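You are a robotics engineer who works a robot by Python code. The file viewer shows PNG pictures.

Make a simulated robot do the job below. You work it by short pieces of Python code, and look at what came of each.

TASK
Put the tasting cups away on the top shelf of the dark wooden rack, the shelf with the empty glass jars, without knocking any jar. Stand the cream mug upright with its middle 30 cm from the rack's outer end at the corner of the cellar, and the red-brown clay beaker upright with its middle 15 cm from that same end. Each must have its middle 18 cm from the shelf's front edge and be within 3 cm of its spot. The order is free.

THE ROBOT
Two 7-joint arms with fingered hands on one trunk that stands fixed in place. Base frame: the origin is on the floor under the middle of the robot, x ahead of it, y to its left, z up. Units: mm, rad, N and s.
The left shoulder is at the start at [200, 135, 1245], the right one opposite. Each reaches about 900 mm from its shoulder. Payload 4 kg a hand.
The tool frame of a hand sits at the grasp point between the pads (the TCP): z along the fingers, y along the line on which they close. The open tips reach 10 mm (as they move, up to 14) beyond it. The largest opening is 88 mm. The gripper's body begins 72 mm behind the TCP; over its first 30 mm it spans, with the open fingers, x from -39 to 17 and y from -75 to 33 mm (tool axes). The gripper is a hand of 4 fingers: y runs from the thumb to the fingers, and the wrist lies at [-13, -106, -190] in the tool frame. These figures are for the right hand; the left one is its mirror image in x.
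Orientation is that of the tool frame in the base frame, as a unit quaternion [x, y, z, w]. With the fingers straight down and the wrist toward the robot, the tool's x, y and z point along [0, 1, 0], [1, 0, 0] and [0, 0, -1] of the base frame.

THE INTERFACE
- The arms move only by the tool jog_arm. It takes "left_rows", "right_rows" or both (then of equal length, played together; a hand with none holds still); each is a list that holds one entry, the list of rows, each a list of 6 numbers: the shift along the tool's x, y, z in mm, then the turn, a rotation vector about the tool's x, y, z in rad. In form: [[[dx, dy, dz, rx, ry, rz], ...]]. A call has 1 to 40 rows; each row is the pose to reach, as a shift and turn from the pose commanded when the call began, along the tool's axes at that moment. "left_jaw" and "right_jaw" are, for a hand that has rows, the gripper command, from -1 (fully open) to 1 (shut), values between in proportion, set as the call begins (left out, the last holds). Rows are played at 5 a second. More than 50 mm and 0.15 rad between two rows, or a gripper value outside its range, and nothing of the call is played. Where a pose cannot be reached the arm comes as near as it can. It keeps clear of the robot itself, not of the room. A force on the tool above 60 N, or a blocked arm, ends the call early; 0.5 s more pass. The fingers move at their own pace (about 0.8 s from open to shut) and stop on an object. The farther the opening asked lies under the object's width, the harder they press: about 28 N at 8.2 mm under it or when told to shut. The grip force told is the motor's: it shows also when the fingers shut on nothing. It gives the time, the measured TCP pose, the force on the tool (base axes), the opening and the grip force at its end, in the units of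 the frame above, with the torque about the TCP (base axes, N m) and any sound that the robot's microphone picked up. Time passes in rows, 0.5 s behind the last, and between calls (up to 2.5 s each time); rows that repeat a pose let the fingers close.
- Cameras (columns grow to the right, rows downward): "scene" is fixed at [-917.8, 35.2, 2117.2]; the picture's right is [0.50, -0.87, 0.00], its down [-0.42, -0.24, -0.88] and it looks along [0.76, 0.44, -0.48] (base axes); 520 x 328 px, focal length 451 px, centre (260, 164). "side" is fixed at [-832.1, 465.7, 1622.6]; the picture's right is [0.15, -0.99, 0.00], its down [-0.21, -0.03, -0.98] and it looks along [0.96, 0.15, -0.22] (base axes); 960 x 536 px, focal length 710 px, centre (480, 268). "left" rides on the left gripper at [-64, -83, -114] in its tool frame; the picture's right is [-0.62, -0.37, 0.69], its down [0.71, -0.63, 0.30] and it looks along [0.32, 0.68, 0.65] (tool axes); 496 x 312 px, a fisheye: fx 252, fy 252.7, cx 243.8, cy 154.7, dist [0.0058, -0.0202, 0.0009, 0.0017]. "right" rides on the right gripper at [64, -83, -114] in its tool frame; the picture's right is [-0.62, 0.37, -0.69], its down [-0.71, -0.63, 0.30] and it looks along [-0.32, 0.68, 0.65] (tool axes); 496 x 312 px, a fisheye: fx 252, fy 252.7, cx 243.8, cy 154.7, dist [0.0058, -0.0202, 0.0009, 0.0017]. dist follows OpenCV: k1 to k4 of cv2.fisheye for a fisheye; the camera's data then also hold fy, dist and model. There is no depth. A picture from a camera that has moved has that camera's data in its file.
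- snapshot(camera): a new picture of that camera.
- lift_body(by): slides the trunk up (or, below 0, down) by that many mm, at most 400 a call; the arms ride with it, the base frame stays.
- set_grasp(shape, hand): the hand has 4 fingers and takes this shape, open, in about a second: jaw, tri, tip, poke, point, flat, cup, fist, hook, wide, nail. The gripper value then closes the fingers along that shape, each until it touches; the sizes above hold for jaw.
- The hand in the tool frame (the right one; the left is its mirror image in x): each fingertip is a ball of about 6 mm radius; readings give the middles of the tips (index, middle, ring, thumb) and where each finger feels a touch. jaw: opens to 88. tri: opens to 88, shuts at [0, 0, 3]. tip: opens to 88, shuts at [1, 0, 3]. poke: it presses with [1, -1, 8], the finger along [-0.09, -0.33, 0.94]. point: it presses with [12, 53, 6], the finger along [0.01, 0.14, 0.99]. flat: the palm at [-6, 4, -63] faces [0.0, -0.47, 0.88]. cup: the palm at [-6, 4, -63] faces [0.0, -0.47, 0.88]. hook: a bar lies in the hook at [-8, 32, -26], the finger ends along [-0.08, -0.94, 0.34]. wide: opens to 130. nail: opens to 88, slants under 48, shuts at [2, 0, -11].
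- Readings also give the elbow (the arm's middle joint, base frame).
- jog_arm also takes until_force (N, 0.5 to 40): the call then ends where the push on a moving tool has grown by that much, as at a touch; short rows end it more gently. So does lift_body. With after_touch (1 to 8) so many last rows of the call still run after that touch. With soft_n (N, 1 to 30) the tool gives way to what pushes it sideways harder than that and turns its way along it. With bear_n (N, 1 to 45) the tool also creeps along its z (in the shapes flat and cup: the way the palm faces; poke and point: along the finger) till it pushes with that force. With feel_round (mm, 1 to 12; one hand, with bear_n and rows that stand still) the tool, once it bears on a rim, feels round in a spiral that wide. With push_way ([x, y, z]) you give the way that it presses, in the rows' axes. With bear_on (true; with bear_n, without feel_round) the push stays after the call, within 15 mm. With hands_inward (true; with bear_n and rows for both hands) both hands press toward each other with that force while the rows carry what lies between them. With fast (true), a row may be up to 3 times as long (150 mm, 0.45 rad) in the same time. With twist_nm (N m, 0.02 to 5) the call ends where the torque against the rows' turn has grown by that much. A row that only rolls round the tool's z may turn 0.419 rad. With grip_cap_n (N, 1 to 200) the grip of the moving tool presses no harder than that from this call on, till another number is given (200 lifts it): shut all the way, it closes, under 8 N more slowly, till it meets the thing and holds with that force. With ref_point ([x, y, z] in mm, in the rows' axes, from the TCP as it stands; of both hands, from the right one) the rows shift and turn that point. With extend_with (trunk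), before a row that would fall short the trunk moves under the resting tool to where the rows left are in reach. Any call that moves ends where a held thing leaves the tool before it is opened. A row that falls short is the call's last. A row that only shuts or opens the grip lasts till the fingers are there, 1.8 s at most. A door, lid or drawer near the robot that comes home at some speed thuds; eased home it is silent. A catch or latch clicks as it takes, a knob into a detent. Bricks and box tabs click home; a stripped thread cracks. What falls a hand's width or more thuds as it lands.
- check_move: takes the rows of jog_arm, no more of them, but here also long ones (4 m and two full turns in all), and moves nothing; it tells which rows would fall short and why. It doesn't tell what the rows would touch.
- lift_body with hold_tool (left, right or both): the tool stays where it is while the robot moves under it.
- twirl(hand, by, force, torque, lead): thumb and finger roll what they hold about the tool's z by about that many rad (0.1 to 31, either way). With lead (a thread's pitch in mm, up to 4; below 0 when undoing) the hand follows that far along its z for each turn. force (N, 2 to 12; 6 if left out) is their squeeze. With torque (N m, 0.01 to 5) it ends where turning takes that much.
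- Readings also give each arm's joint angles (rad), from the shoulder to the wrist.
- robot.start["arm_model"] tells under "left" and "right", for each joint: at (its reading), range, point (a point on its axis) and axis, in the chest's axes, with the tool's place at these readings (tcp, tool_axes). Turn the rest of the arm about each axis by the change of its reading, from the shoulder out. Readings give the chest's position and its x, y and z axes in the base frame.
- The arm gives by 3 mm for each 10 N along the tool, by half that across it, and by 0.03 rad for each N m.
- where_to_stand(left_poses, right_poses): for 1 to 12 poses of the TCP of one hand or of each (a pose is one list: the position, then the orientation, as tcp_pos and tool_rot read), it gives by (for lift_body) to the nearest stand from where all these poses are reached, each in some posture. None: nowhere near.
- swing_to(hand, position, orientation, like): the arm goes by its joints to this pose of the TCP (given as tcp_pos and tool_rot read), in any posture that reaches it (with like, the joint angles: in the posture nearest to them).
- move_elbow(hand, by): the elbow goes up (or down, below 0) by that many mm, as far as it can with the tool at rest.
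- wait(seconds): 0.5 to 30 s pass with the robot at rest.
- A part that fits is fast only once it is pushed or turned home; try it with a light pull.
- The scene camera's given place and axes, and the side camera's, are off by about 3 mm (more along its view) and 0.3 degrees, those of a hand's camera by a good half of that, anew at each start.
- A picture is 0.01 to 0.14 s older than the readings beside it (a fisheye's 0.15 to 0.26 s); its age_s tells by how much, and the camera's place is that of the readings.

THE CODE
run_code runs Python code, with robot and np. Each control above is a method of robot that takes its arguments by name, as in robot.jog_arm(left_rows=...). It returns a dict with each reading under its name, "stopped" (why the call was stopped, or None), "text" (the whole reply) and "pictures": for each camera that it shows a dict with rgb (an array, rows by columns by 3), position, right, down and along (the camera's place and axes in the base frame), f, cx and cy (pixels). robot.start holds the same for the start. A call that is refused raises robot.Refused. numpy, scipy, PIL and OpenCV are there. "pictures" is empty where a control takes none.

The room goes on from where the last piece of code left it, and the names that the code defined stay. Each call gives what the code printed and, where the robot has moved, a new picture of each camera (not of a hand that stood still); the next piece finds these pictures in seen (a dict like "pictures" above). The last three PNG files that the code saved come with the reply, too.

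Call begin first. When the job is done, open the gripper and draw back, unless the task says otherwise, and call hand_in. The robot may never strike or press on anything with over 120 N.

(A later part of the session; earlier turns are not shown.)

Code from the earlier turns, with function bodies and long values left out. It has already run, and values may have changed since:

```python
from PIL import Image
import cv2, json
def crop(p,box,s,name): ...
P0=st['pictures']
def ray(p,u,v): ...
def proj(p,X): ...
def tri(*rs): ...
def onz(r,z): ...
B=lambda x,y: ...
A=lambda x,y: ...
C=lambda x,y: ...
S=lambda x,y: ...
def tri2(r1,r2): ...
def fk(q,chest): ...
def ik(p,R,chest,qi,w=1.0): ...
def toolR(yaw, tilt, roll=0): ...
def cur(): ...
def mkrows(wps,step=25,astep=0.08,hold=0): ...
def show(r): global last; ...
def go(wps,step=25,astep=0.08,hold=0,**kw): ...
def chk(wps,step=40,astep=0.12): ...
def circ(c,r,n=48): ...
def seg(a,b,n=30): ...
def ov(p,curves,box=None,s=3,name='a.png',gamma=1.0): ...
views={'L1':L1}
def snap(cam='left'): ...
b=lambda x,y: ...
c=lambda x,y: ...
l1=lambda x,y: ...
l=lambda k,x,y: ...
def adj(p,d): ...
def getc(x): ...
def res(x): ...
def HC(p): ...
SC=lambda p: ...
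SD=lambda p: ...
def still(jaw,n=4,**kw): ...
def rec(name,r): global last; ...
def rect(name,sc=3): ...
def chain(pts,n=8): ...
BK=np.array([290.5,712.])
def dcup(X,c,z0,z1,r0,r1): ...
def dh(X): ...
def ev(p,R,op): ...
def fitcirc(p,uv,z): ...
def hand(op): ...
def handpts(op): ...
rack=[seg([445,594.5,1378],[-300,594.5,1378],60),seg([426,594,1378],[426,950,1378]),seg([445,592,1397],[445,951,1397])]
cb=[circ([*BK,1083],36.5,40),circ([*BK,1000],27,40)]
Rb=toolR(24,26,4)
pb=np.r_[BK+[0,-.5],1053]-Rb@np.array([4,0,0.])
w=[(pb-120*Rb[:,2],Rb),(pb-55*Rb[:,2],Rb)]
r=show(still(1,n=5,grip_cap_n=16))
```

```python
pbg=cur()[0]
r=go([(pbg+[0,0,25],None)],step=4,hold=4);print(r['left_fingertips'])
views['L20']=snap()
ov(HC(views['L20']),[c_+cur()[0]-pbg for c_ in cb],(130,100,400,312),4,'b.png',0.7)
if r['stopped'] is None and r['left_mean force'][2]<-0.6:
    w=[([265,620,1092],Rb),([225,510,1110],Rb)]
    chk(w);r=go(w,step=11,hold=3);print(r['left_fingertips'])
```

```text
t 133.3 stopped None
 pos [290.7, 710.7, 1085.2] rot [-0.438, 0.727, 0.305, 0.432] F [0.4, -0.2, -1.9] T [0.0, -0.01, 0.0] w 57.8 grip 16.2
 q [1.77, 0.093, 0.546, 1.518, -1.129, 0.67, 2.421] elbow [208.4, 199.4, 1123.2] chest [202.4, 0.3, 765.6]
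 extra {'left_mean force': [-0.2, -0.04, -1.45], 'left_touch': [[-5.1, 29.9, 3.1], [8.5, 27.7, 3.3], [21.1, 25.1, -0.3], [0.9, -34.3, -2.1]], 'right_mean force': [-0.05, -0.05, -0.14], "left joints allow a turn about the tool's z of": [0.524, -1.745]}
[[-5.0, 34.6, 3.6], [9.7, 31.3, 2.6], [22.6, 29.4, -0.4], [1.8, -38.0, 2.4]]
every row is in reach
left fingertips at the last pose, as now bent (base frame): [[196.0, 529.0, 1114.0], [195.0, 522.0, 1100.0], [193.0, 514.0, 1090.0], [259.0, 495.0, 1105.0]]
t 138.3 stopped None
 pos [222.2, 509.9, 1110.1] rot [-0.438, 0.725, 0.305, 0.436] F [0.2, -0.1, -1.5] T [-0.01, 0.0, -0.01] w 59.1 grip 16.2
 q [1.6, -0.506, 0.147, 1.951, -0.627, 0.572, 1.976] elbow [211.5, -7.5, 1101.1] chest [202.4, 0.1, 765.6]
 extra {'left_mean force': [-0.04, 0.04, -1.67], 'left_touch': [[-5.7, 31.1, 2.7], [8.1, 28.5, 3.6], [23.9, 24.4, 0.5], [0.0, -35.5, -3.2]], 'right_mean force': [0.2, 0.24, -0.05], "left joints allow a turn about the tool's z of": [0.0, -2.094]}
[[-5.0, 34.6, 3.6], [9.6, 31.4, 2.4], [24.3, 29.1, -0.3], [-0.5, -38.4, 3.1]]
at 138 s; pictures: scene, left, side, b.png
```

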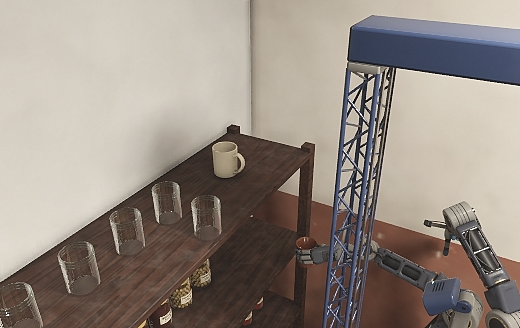

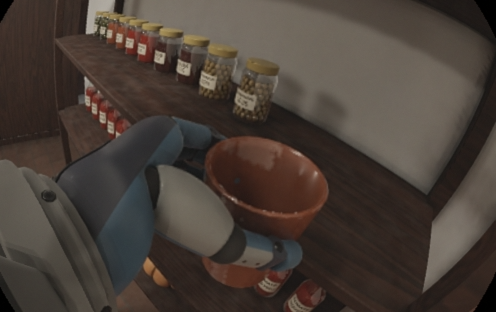

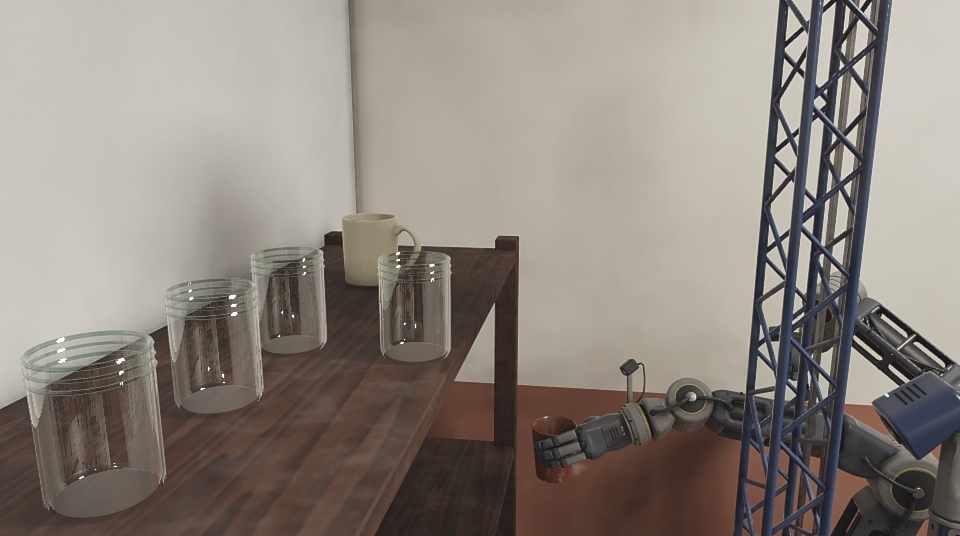

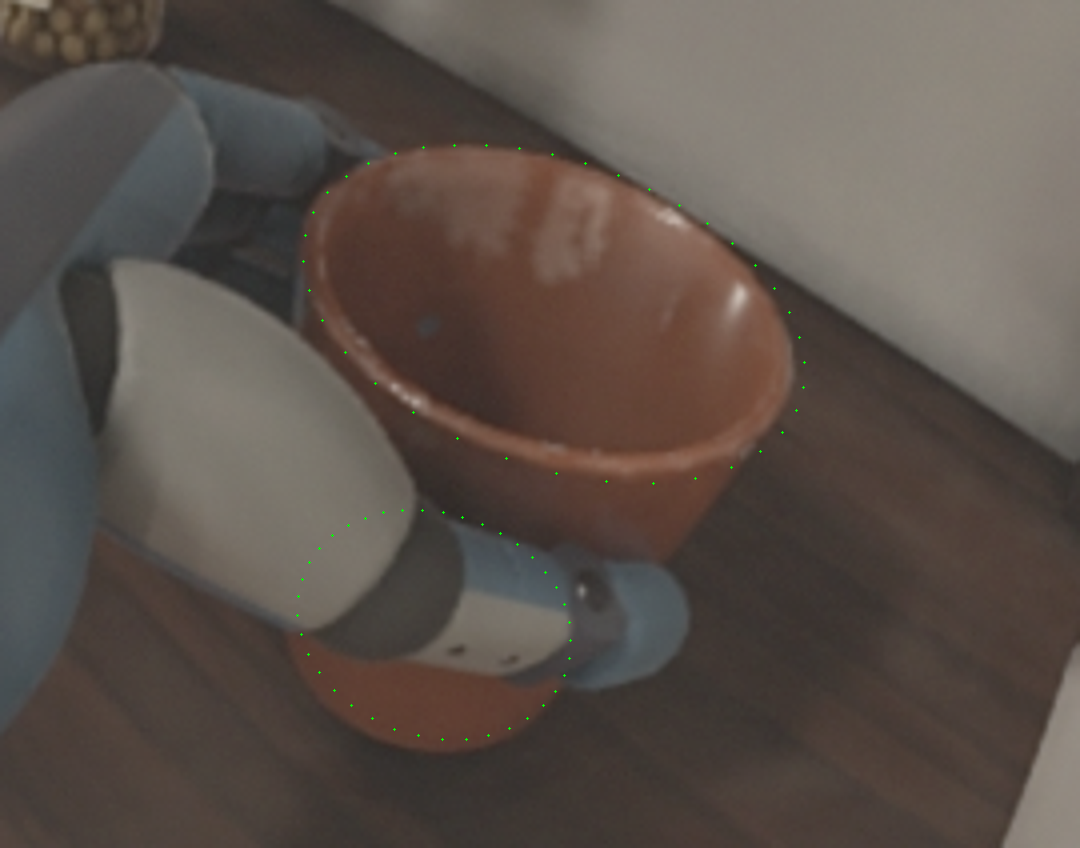

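```python
r=show(robot.lift_body(by=385,until_force=10));print(r['left_fingertips'])
r=show(robot.wait(seconds=0.5))
sd=snap('side');sc=snap('scene');views['L21']=snap()
p,R=cur()
cm=[circ(p+[0,0,24],36.5,40),circ(p+[0,0,-61],28,40)]
ov(SD(sd),cm,(490,150,650,280),7,'a.png',0.8)
ov(SC(sc),cm,(260,110,360,190),10,'c.png',0.7)
```

```text
t 162.8 stopped None
 pos [225.3, 509.8, 1493.7] rot [-0.438, 0.725, 0.304, 0.435] F [-0.1, 0.3, -2.0] T [0.02, 0.0, -0.01] w 59.9 grip 16.2
 q [1.595, -0.504, 0.145, 1.944, -0.625, 0.578, 1.97] elbow [209.1, -5.1, 1482.1] chest [200.7, -0.4, 1149.0]
 extra {'left_touch': [[-4.7, 29.8, 2.5], [7.9, 27.2, 2.5], [22.0, 25.6, -0.3], [1.4, -34.8, -2.8]]}
[[-5.0, 34.6, 3.6], [9.3, 32.2, 3.0], [22.7, 28.9, 0.3], [1.2, -38.5, 2.6]]
t 163.3 stopped None
 pos [225.3, 509.8, 1493.8] rot [-0.438, 0.725, 0.304, 0.435] F [-0.5, -0.4, -1.4] T [0.01, 0.0, -0.01] w 59.7 grip 15.8
 q [1.595, -0.504, 0.145, 1.944, -0.625, 0.578, 1.97] elbow [209.1, -5.1, 1482.1] chest [200.7, -0.4, 1149.0]
 extra {'left_mean force': [0.22, -0.22, -1.48], 'left_touch': [[-4.0, 29.7, 2.8], [7.8, 28.5, 2.7], [22.3, 24.6, 0.1], [1.4, -35.1, -3.0]], 'right_mean force': [-0.29, 0.0, 0.15]}
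at 163 s; pictures: scene, right, left, side, a.png, c.png
```

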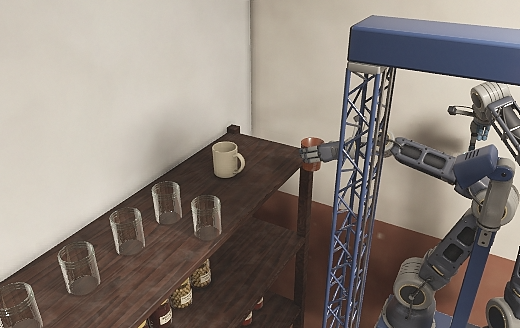

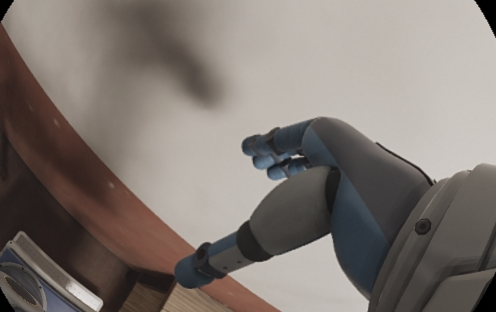

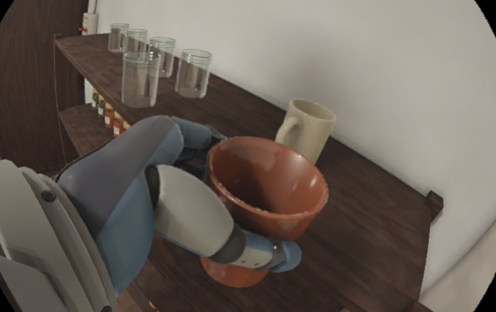

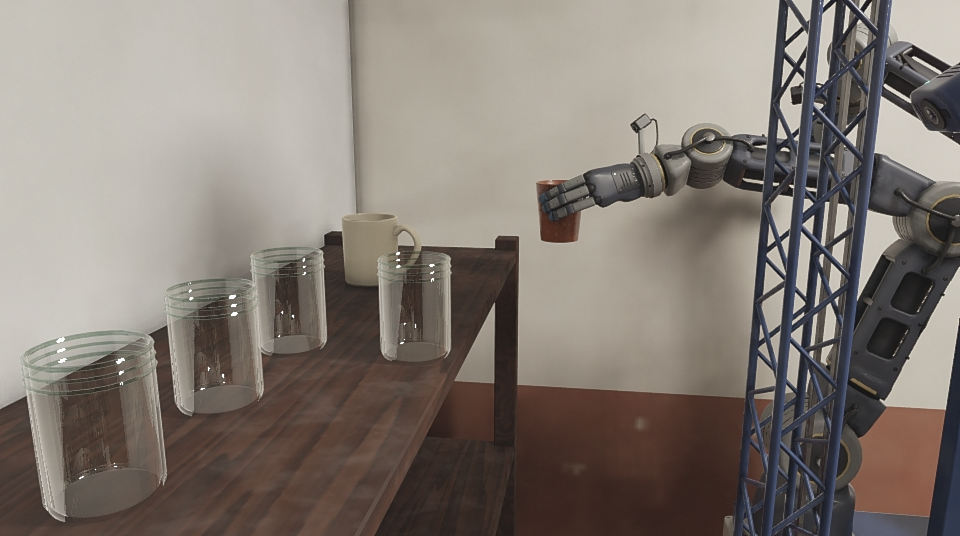

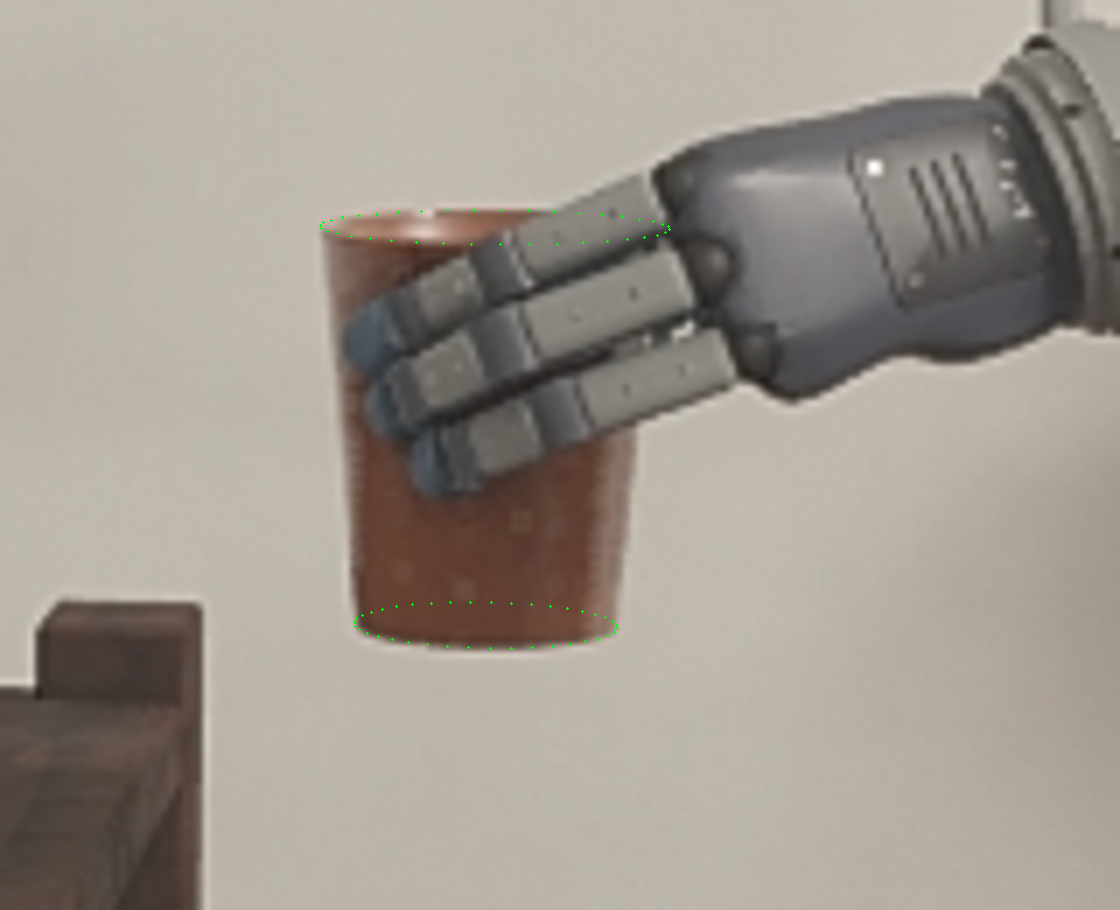

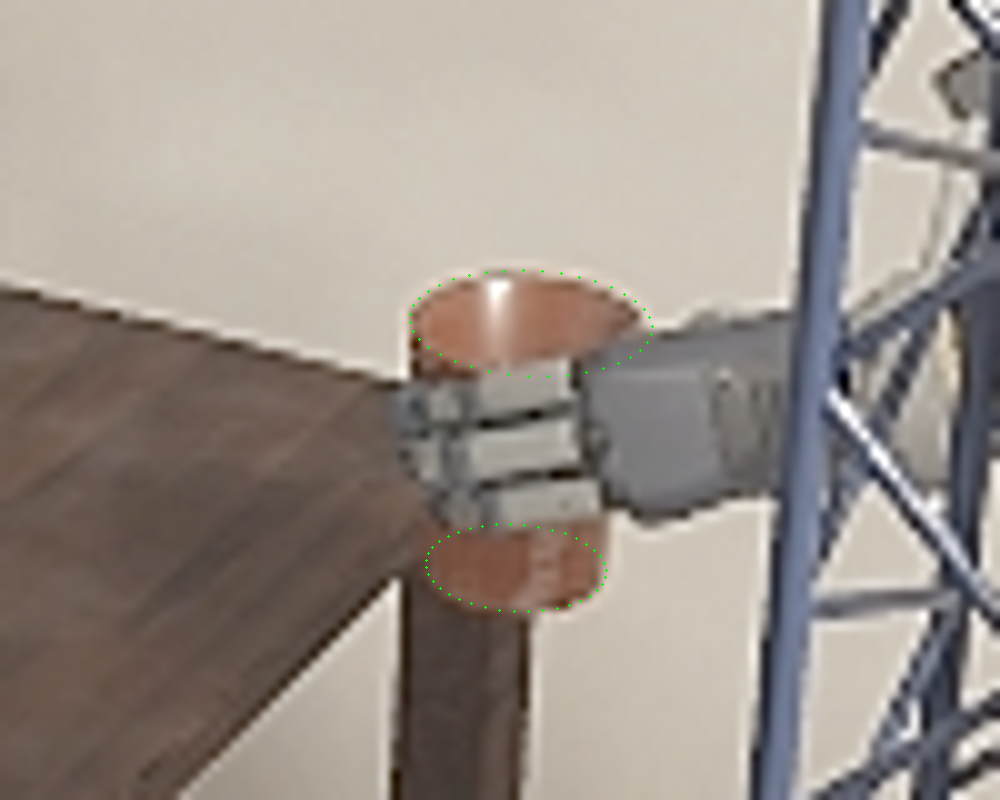

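```python
w=[([285,610,1490],Rb),([292,775,1475],Rb)]
chk(w+[([292,775,1432],Rb)]);r=go(w,step=12,hold=3);print(r['left_fingertips'])
sd=snap('side');sc=snap('scene');views['L22']=snap()
p,R=cur()
cm=[circ(p+[0,0,24],36.5,40),circ(p+[0,0,-61],28,40)]
ov(SC(sc),cm,(195,110,315,200),8,'c.png',0.7)
```

```text
every row is in reach
left fingertips at the last pose, as now bent (base frame): [[264.0, 794.0, 1437.0], [262.0, 788.0, 1424.0], [260.0, 779.0, 1413.0], [327.0, 761.0, 1427.0]]
t 169.6 stopped None
 pos [293.1, 775.5, 1475.0] rot [-0.435, 0.727, 0.303, 0.435] F [-0.4, 0.2, -1.1] T [0.0, -0.01, -0.04] w 59.0 grip 16.1
 q [1.696, 0.293, 0.531, 1.253, -1.154, 0.733, 2.328] elbow [201.5, 270.3, 1485.0] chest [200.8, -0.0, 1148.8]
 extra {'left_mean force': [0.19, 0.43, -1.48], 'left_touch': [[-5.1, 31.5, 3.4], [8.0, 27.6, 2.8], [22.6, 26.2, 0.5], [0.7, -35.3, -1.5]], 'right_mean force': [-0.19, -0.1, -0.07], "left joints allow a turn about the tool's z of": [0.524, -0.873]}
[[-5.0, 34.6, 3.6], [9.3, 32.2, 3.0], [22.7, 28.9, 0.3], [1.2, -38.5, 2.6]]
at 170 s; pictures: scene, left, side, c.png
```

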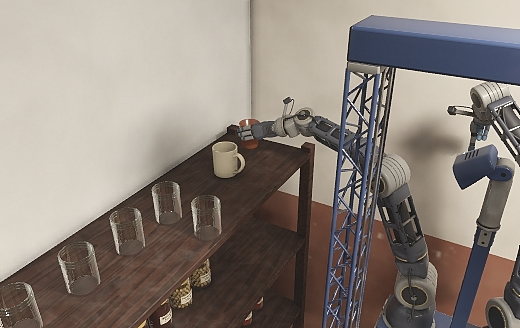

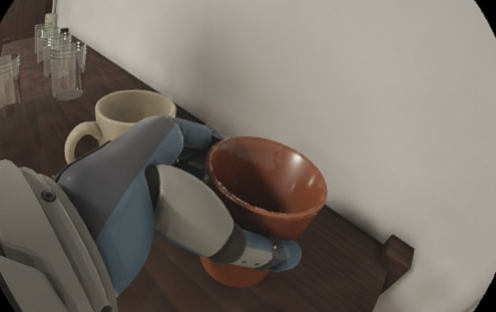

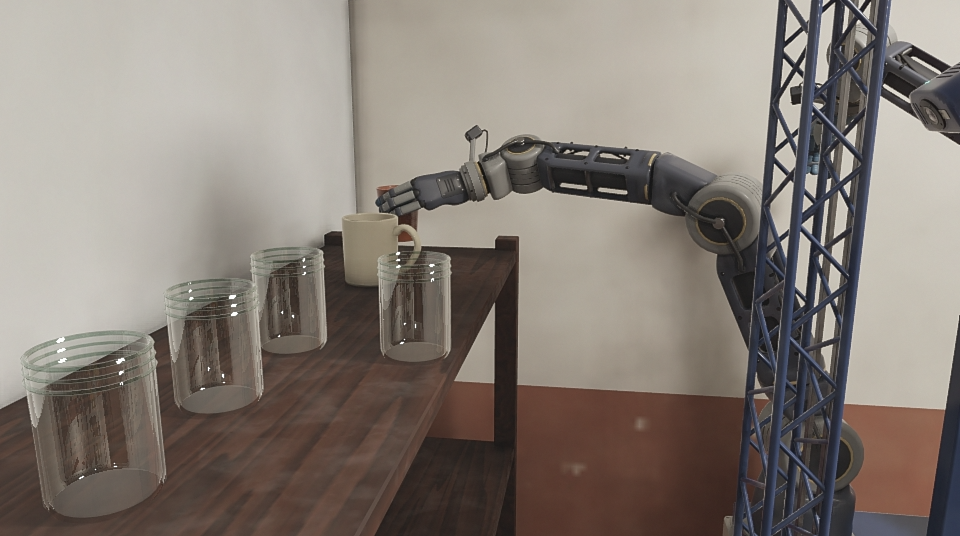

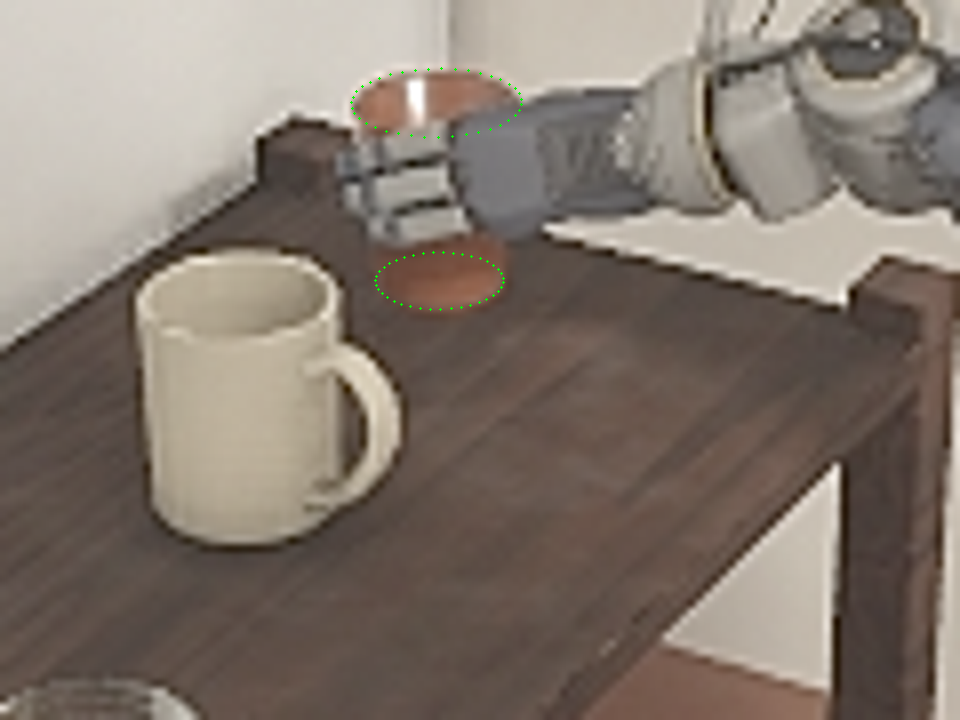

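```python
r=go([([291,775,1450],Rb)],step=6,hold=2)
r=go([([291,775,1432],Rb)],step=0.9,until_force=2.5)
r=show(robot.wait(seconds=0.8))
```

```text
t 171.1 stopped None
 pos [289.4, 774.7, 1449.5] rot [-0.437, 0.728, 0.305, 0.431] F [0.3, 0.1, -1.9] T [-0.03, 0.0, 0.02] w 59.0 grip 16.2
 q [1.684, 0.279, 0.49, 1.344, -1.215, 0.689, 2.423] elbow [204.1, 266.4, 1486.1] chest [200.8, -0.0, 1148.8]
 extra {'left_mean force': [-0.02, -0.21, -1.36], 'left_touch': [[-4.8, 30.4, 2.5], [8.8, 27.9, 2.9], [21.4, 24.7, 0.8], [-0.3, -35.3, -2.3]], 'right_mean force': [-0.2, 0.16, 0.15], "left joints allow a turn about the tool's z of": [0.698, -1.047]}
t 174.9 stopped stopped in row 16 (left hand): the force on the tool changed by as much as was asked; the commanded pose now lies on the row's line, as far along as the tool got
 pos [291.3, 774.6, 1439.5] rot [-0.437, 0.726, 0.306, 0.433] F [1.5, 0.0, 0.2] T [0.06, 0.03, -0.06] w 59.0 grip 16.2
 q [1.672, 0.274, 0.469, 1.388, -1.255, 0.665, 2.489] elbow [207.1, 264.1, 1486.6] chest [200.8, -0.1, 1148.8]
 extra {'left_touch': [[-5.6, 30.5, 3.0], [8.6, 28.3, 2.7], [22.3, 24.8, -0.4], [0.1, -34.9, -2.4]], "left joints allow a turn about the tool's z of": [0.873, -1.222], 'stopped in row 16 (left hand)': "the force on the tool changed by as much as was asked; the commanded pose now lies on the row's line, as far along as the tool got"}
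t 175.7 stopped None
 pos [291.2, 774.6, 1439.5] rot [-0.437, 0.726, 0.306, 0.433] F [1.2, 0.6, -0.4] T [0.02, 0.03, 0.02] w 59.0 grip 15.7
 q [1.672, 0.274, 0.469, 1.388, -1.255, 0.665, 2.489] elbow [207.1, 264.1, 1486.6] chest [200.8, -0.1, 1148.8]
 extra {'left_mean force': [0.85, 0.06, 0.42], 'left_touch': [[-5.6, 30.9, 3.3], [7.9, 28.2, 2.8], [21.9, 25.2, 0.5], [-0.2, -35.1, -1.7]], 'right_mean force': [0.17, -0.32, 0.1]}
at 176 s; pictures: scene, left, side
```

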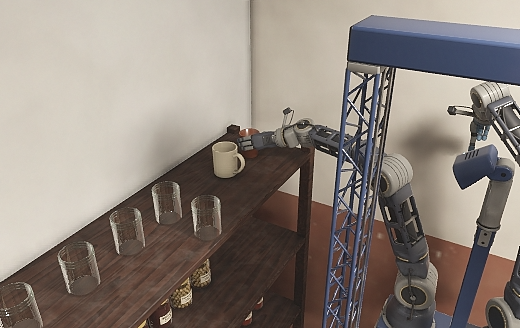

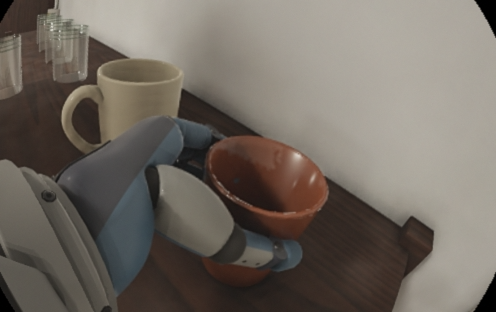

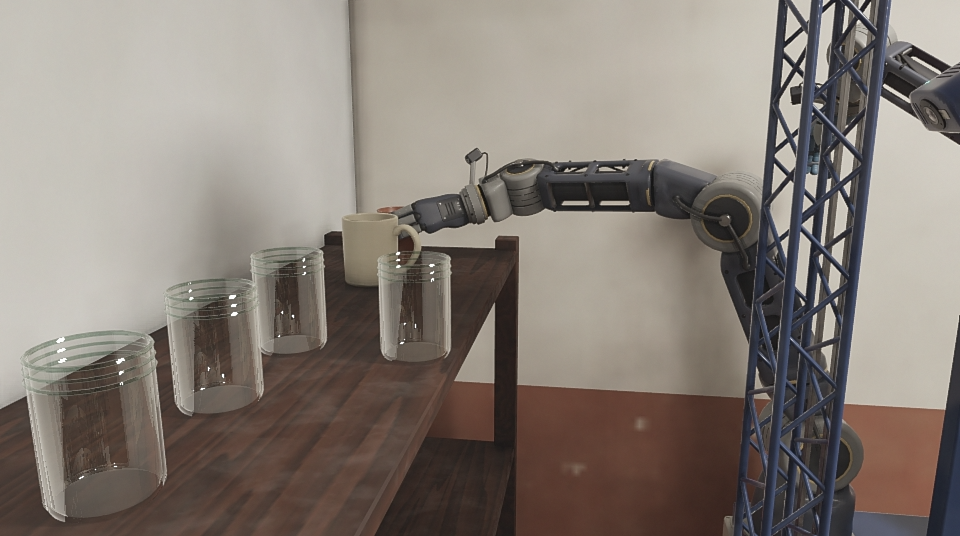

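```python
r=show(still(1,n=3,grip_cap_n=4))
r=show(still(-0.52,n=7))
assert r['left_gripper_width']>90 and not any(t is not None for t in (r.get('left_touch') or []))
p,R=cur()
r=go([(p-55*R[:,2]+[3,0,0],None),([268,660,1500],None)],step=6,until_force=3)
assert r['stopped'] is None
r=go([([250,490,1550],toolR(35,35,0))],step=18,hold=2)
views['L23']=snap();sd=snap('side');sc=snap('scene')
cm=[circ([141,776,1474],40,40),circ([141,776,1381],39,40),circ([291,775,1463.5],36.5,40),circ([291,775,1379],28,40)]
ov(HC(views['L23']),cm+rack,(200,50,480,312),5,'b.png',0.7)
ov(SC(sc),cm+rack,(195,110,325,200),8,'c.png',0.7)
```

```text
t 176.8 stopped None
 pos [291.0, 774.5, 1439.6] rot [-0.437, 0.726, 0.306, 0.433] F [0.3, -0.6, 0.1] T [0.0, 0.06, -0.03] w 60.3 grip 4.2
 q [1.672, 0.274, 0.469, 1.388, -1.255, 0.665, 2.489] elbow [207.1, 264.1, 1486.6] chest [200.7, -0.1, 1148.8]
 extra {'left_mean force': [0.17, 0.4, 0.5], 'left_touch': [[-5.4, 29.8, 3.8], [8.8, 27.2, 3.5], [22.0, 25.3, 0.1], [0.4, -35.2, -3.4]], 'right_mean force': [0.05, 0.29, 0.12], "left joints allow a turn about the tool's z of": [0.873, -1.222]}
t 179.5 stopped None
 pos [291.1, 774.6, 1439.4] rot [-0.438, 0.726, 0.305, 0.434] F [0.2, -0.4, 0.2] T [-0.02, 0.0, 0.02] w 95.7 grip 0.1
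 q [1.672, 0.274, 0.469, 1.388, -1.253, 0.667, 2.487] elbow [207.1, 264.1, 1486.6] chest [200.7, -0.1, 1148.8]
 extra {'left_mean force': [-0.21, 0.09, 0.12], 'right_mean force': [-0.07, -0.05, -0.02], "left joints allow a turn about the tool's z of": [0.873, -1.222]}
t 185.3 stopped None
 pos [266.1, 660.2, 1499.6] rot [-0.438, 0.726, 0.305, 0.434] F [1.2, -0.4, 0.3] T [-0.02, -0.03, 0.02] w 95.7 grip 0.1
 q [1.747, -0.075, 0.412, 1.583, -0.88, 0.621, 2.213] elbow [214.8, 146.5, 1511.5] chest [200.8, -0.2, 1148.8]
 extra {"left joints allow a turn about the tool's z of": [0.349, -1.745]}
t 188.6 stopped None
 pos [248.5, 489.3, 1550.2] rot [-0.411, 0.786, 0.209, 0.412] F [-0.1, 0.5, 0.3] T [0.0, -0.02, 0.02] w 95.7 grip 0.0
 q [1.527, -0.431, 0.094, 1.6, -0.264, 0.918, 1.497] elbow [198.0, 18.6, 1491.1] chest [200.2, 0.5, 1147.4]
 extra {'left_mean force': [0.2, -0.01, 0.01], 'right_mean force': [-0.04, -0.01, -0.25], "left joints allow a turn about the tool's z of": [0.349, -1.396]}
at 189 s; pictures: scene, left, side, b.png, c.png
```

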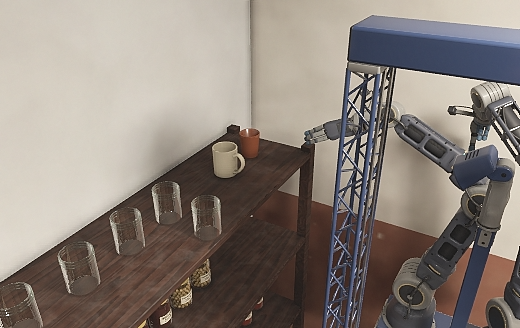

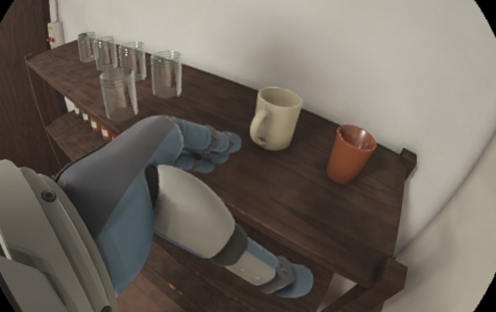

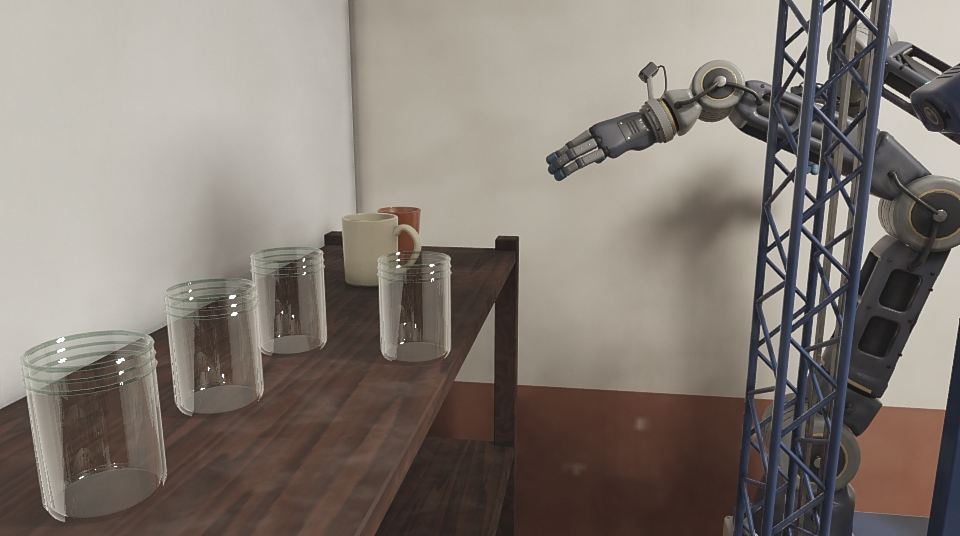

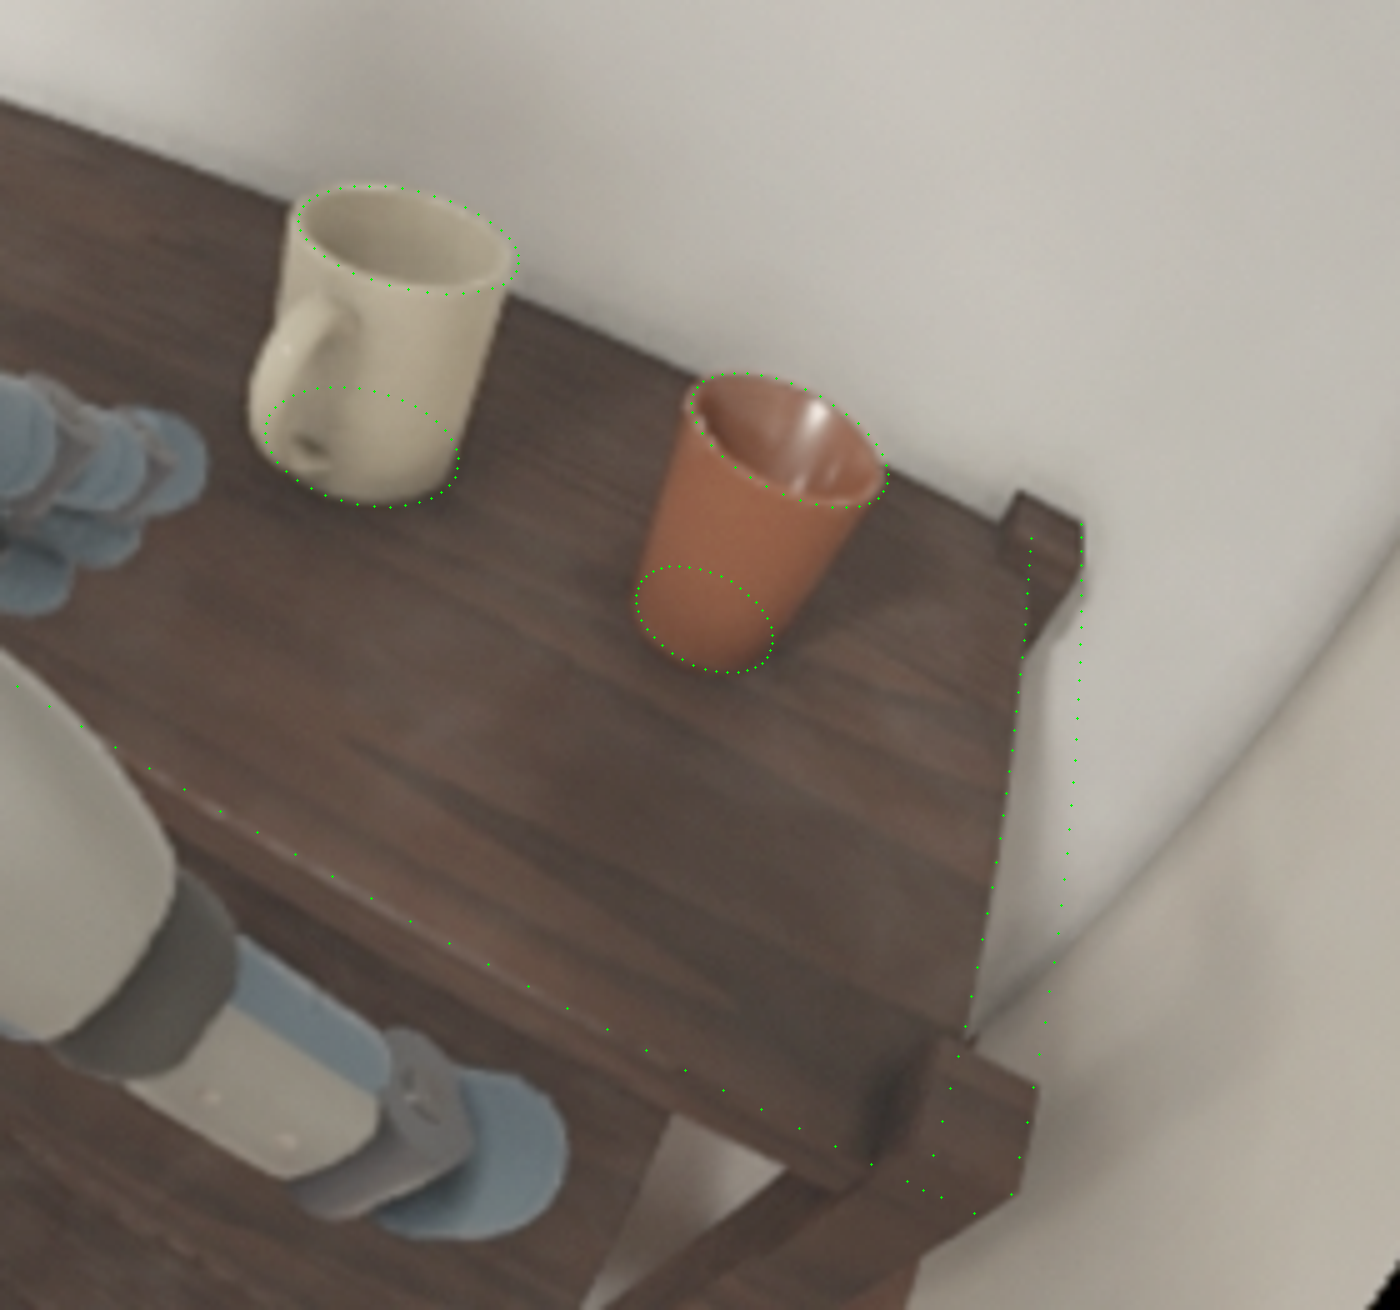

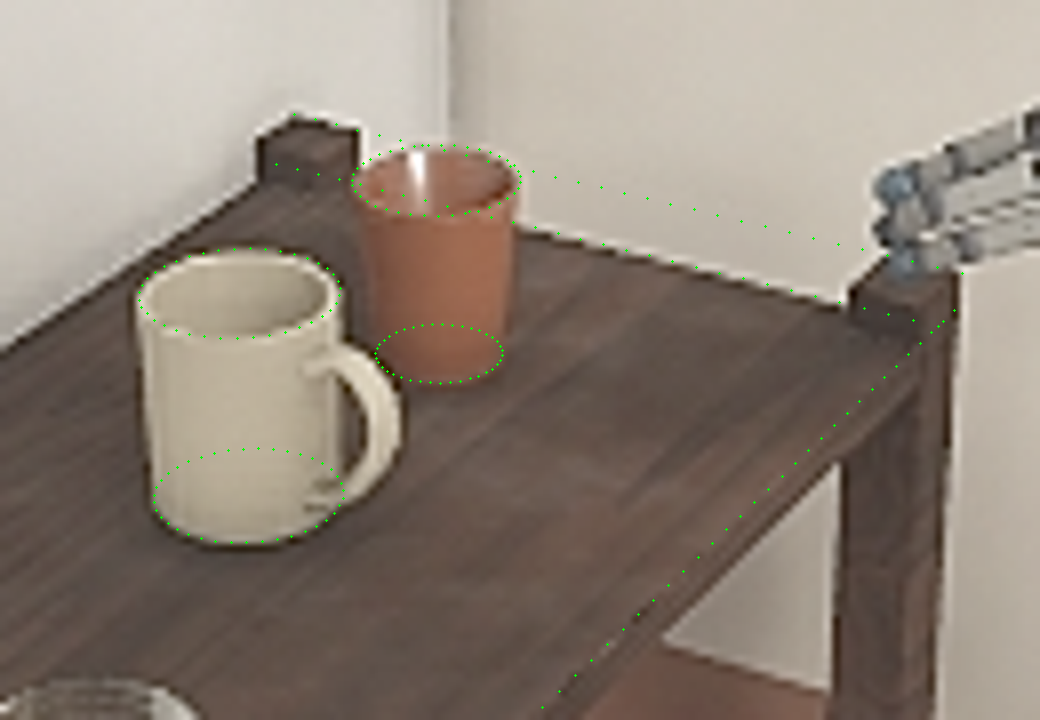

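```python
r=go([([255,440,1580],toolR(40,45,0))],step=15,hold=2,left_jaw=-1)
r=show(robot.wait(seconds=4))
scF=snap('scene');sdF=snap('side');LF=snap()
ov(HC(LF),cm+rack,(200,20,480,290),4,'b.png',0.7)
a=np.vstack([P0['side']['rgb'][190:536,0:540],sdF['rgb'][190:536,0:540]])
b_=np.vstack([P0['scene']['rgb'][110:328,0:340],scF['rgb'][110:328,0:340]])
b_=cv2.resize(b_,(540,692),interpolation=cv2.INTER_CUBIC)
Image.fromarray(np.hstack([a,b_])).save('a.png')
```

```text
t 189.9 stopped None
 pos [257.3, 441.7, 1579.5] rot [-0.387, 0.84, 0.164, 0.344] F [0.8, 0.4, -0.4] T [-0.02, -0.01, 0.01] w 129.1 grip 0.0
 q [1.457, -0.412, 0.087, 1.382, -0.251, 1.232, 1.314] elbow [187.9, 24.4, 1495.1] chest [200.2, 0.5, 1147.4]
 extra {'left_mean force': [-0.22, -0.41, -0.25], 'right_mean force': [-0.15, -0.31, 0.24], "left joints allow a turn about the tool's z of": [0.524, -0.873]}
t 193.9 stopped None
 pos [257.3, 441.9, 1579.5] rot [-0.386, 0.839, 0.165, 0.345] F [0.0, -0.6, -0.3] T [0.01, -0.02, -0.01] w 129.1 grip 0.0
 q [1.457, -0.412, 0.087, 1.384, -0.251, 1.232, 1.316] elbow [187.9, 24.4, 1495.1] chest [200.2, 0.5, 1147.4]
 extra {'left_mean force': [-0.15, 0.17, 0.02], 'right_mean force': [0.0, 0.09, 0.03]}
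at 194 s; pictures: scene, left, side, b.png, a.png
```

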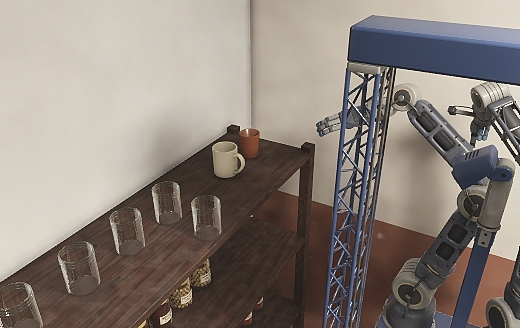

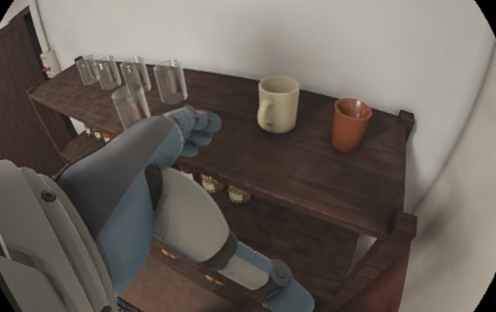

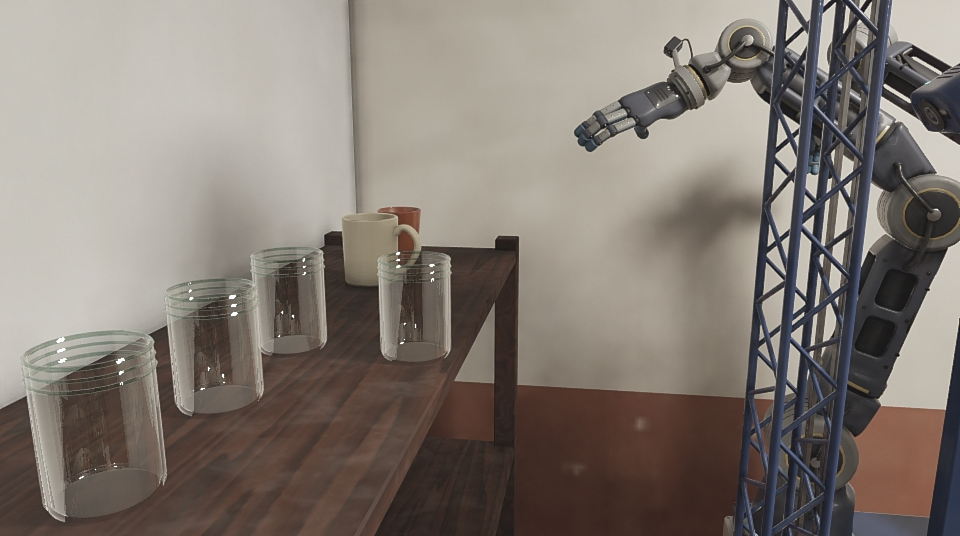

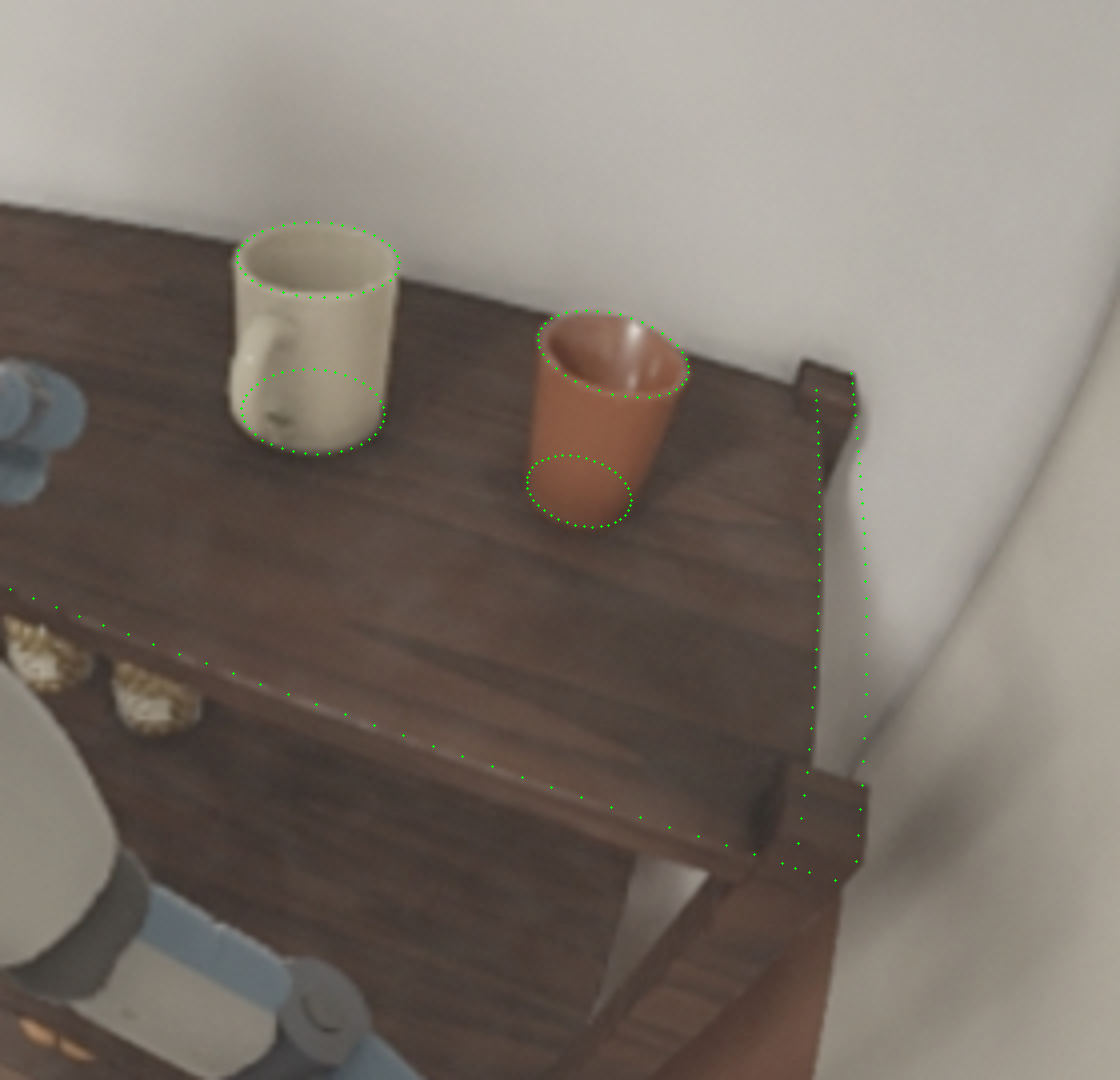

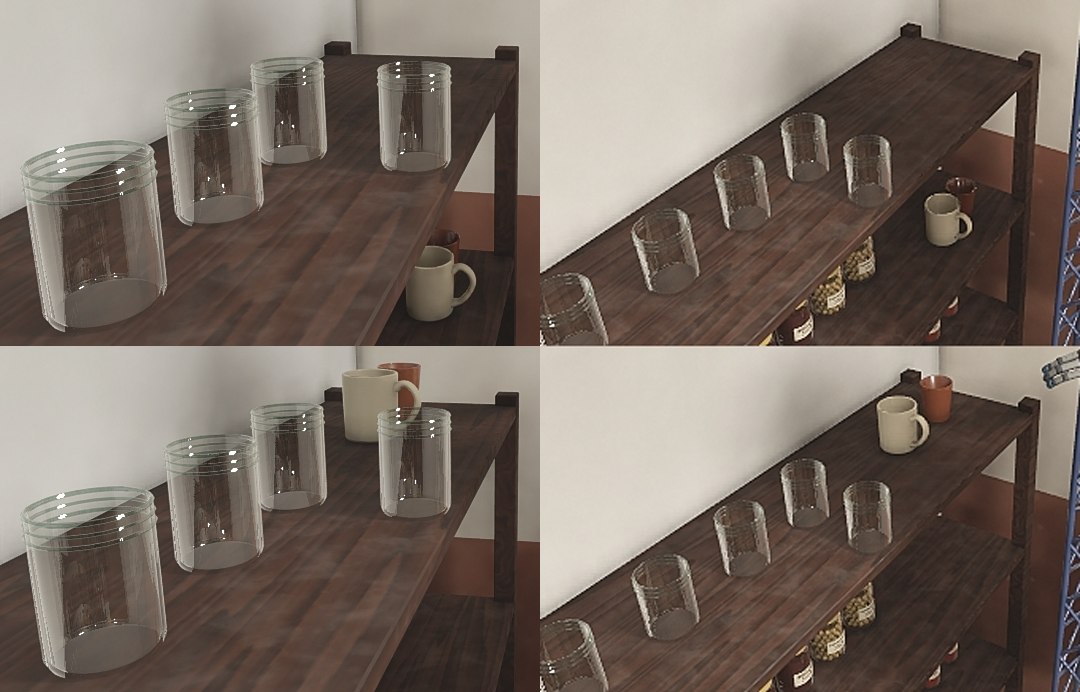

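Request:
hand_in()

```text
Handed in.
```

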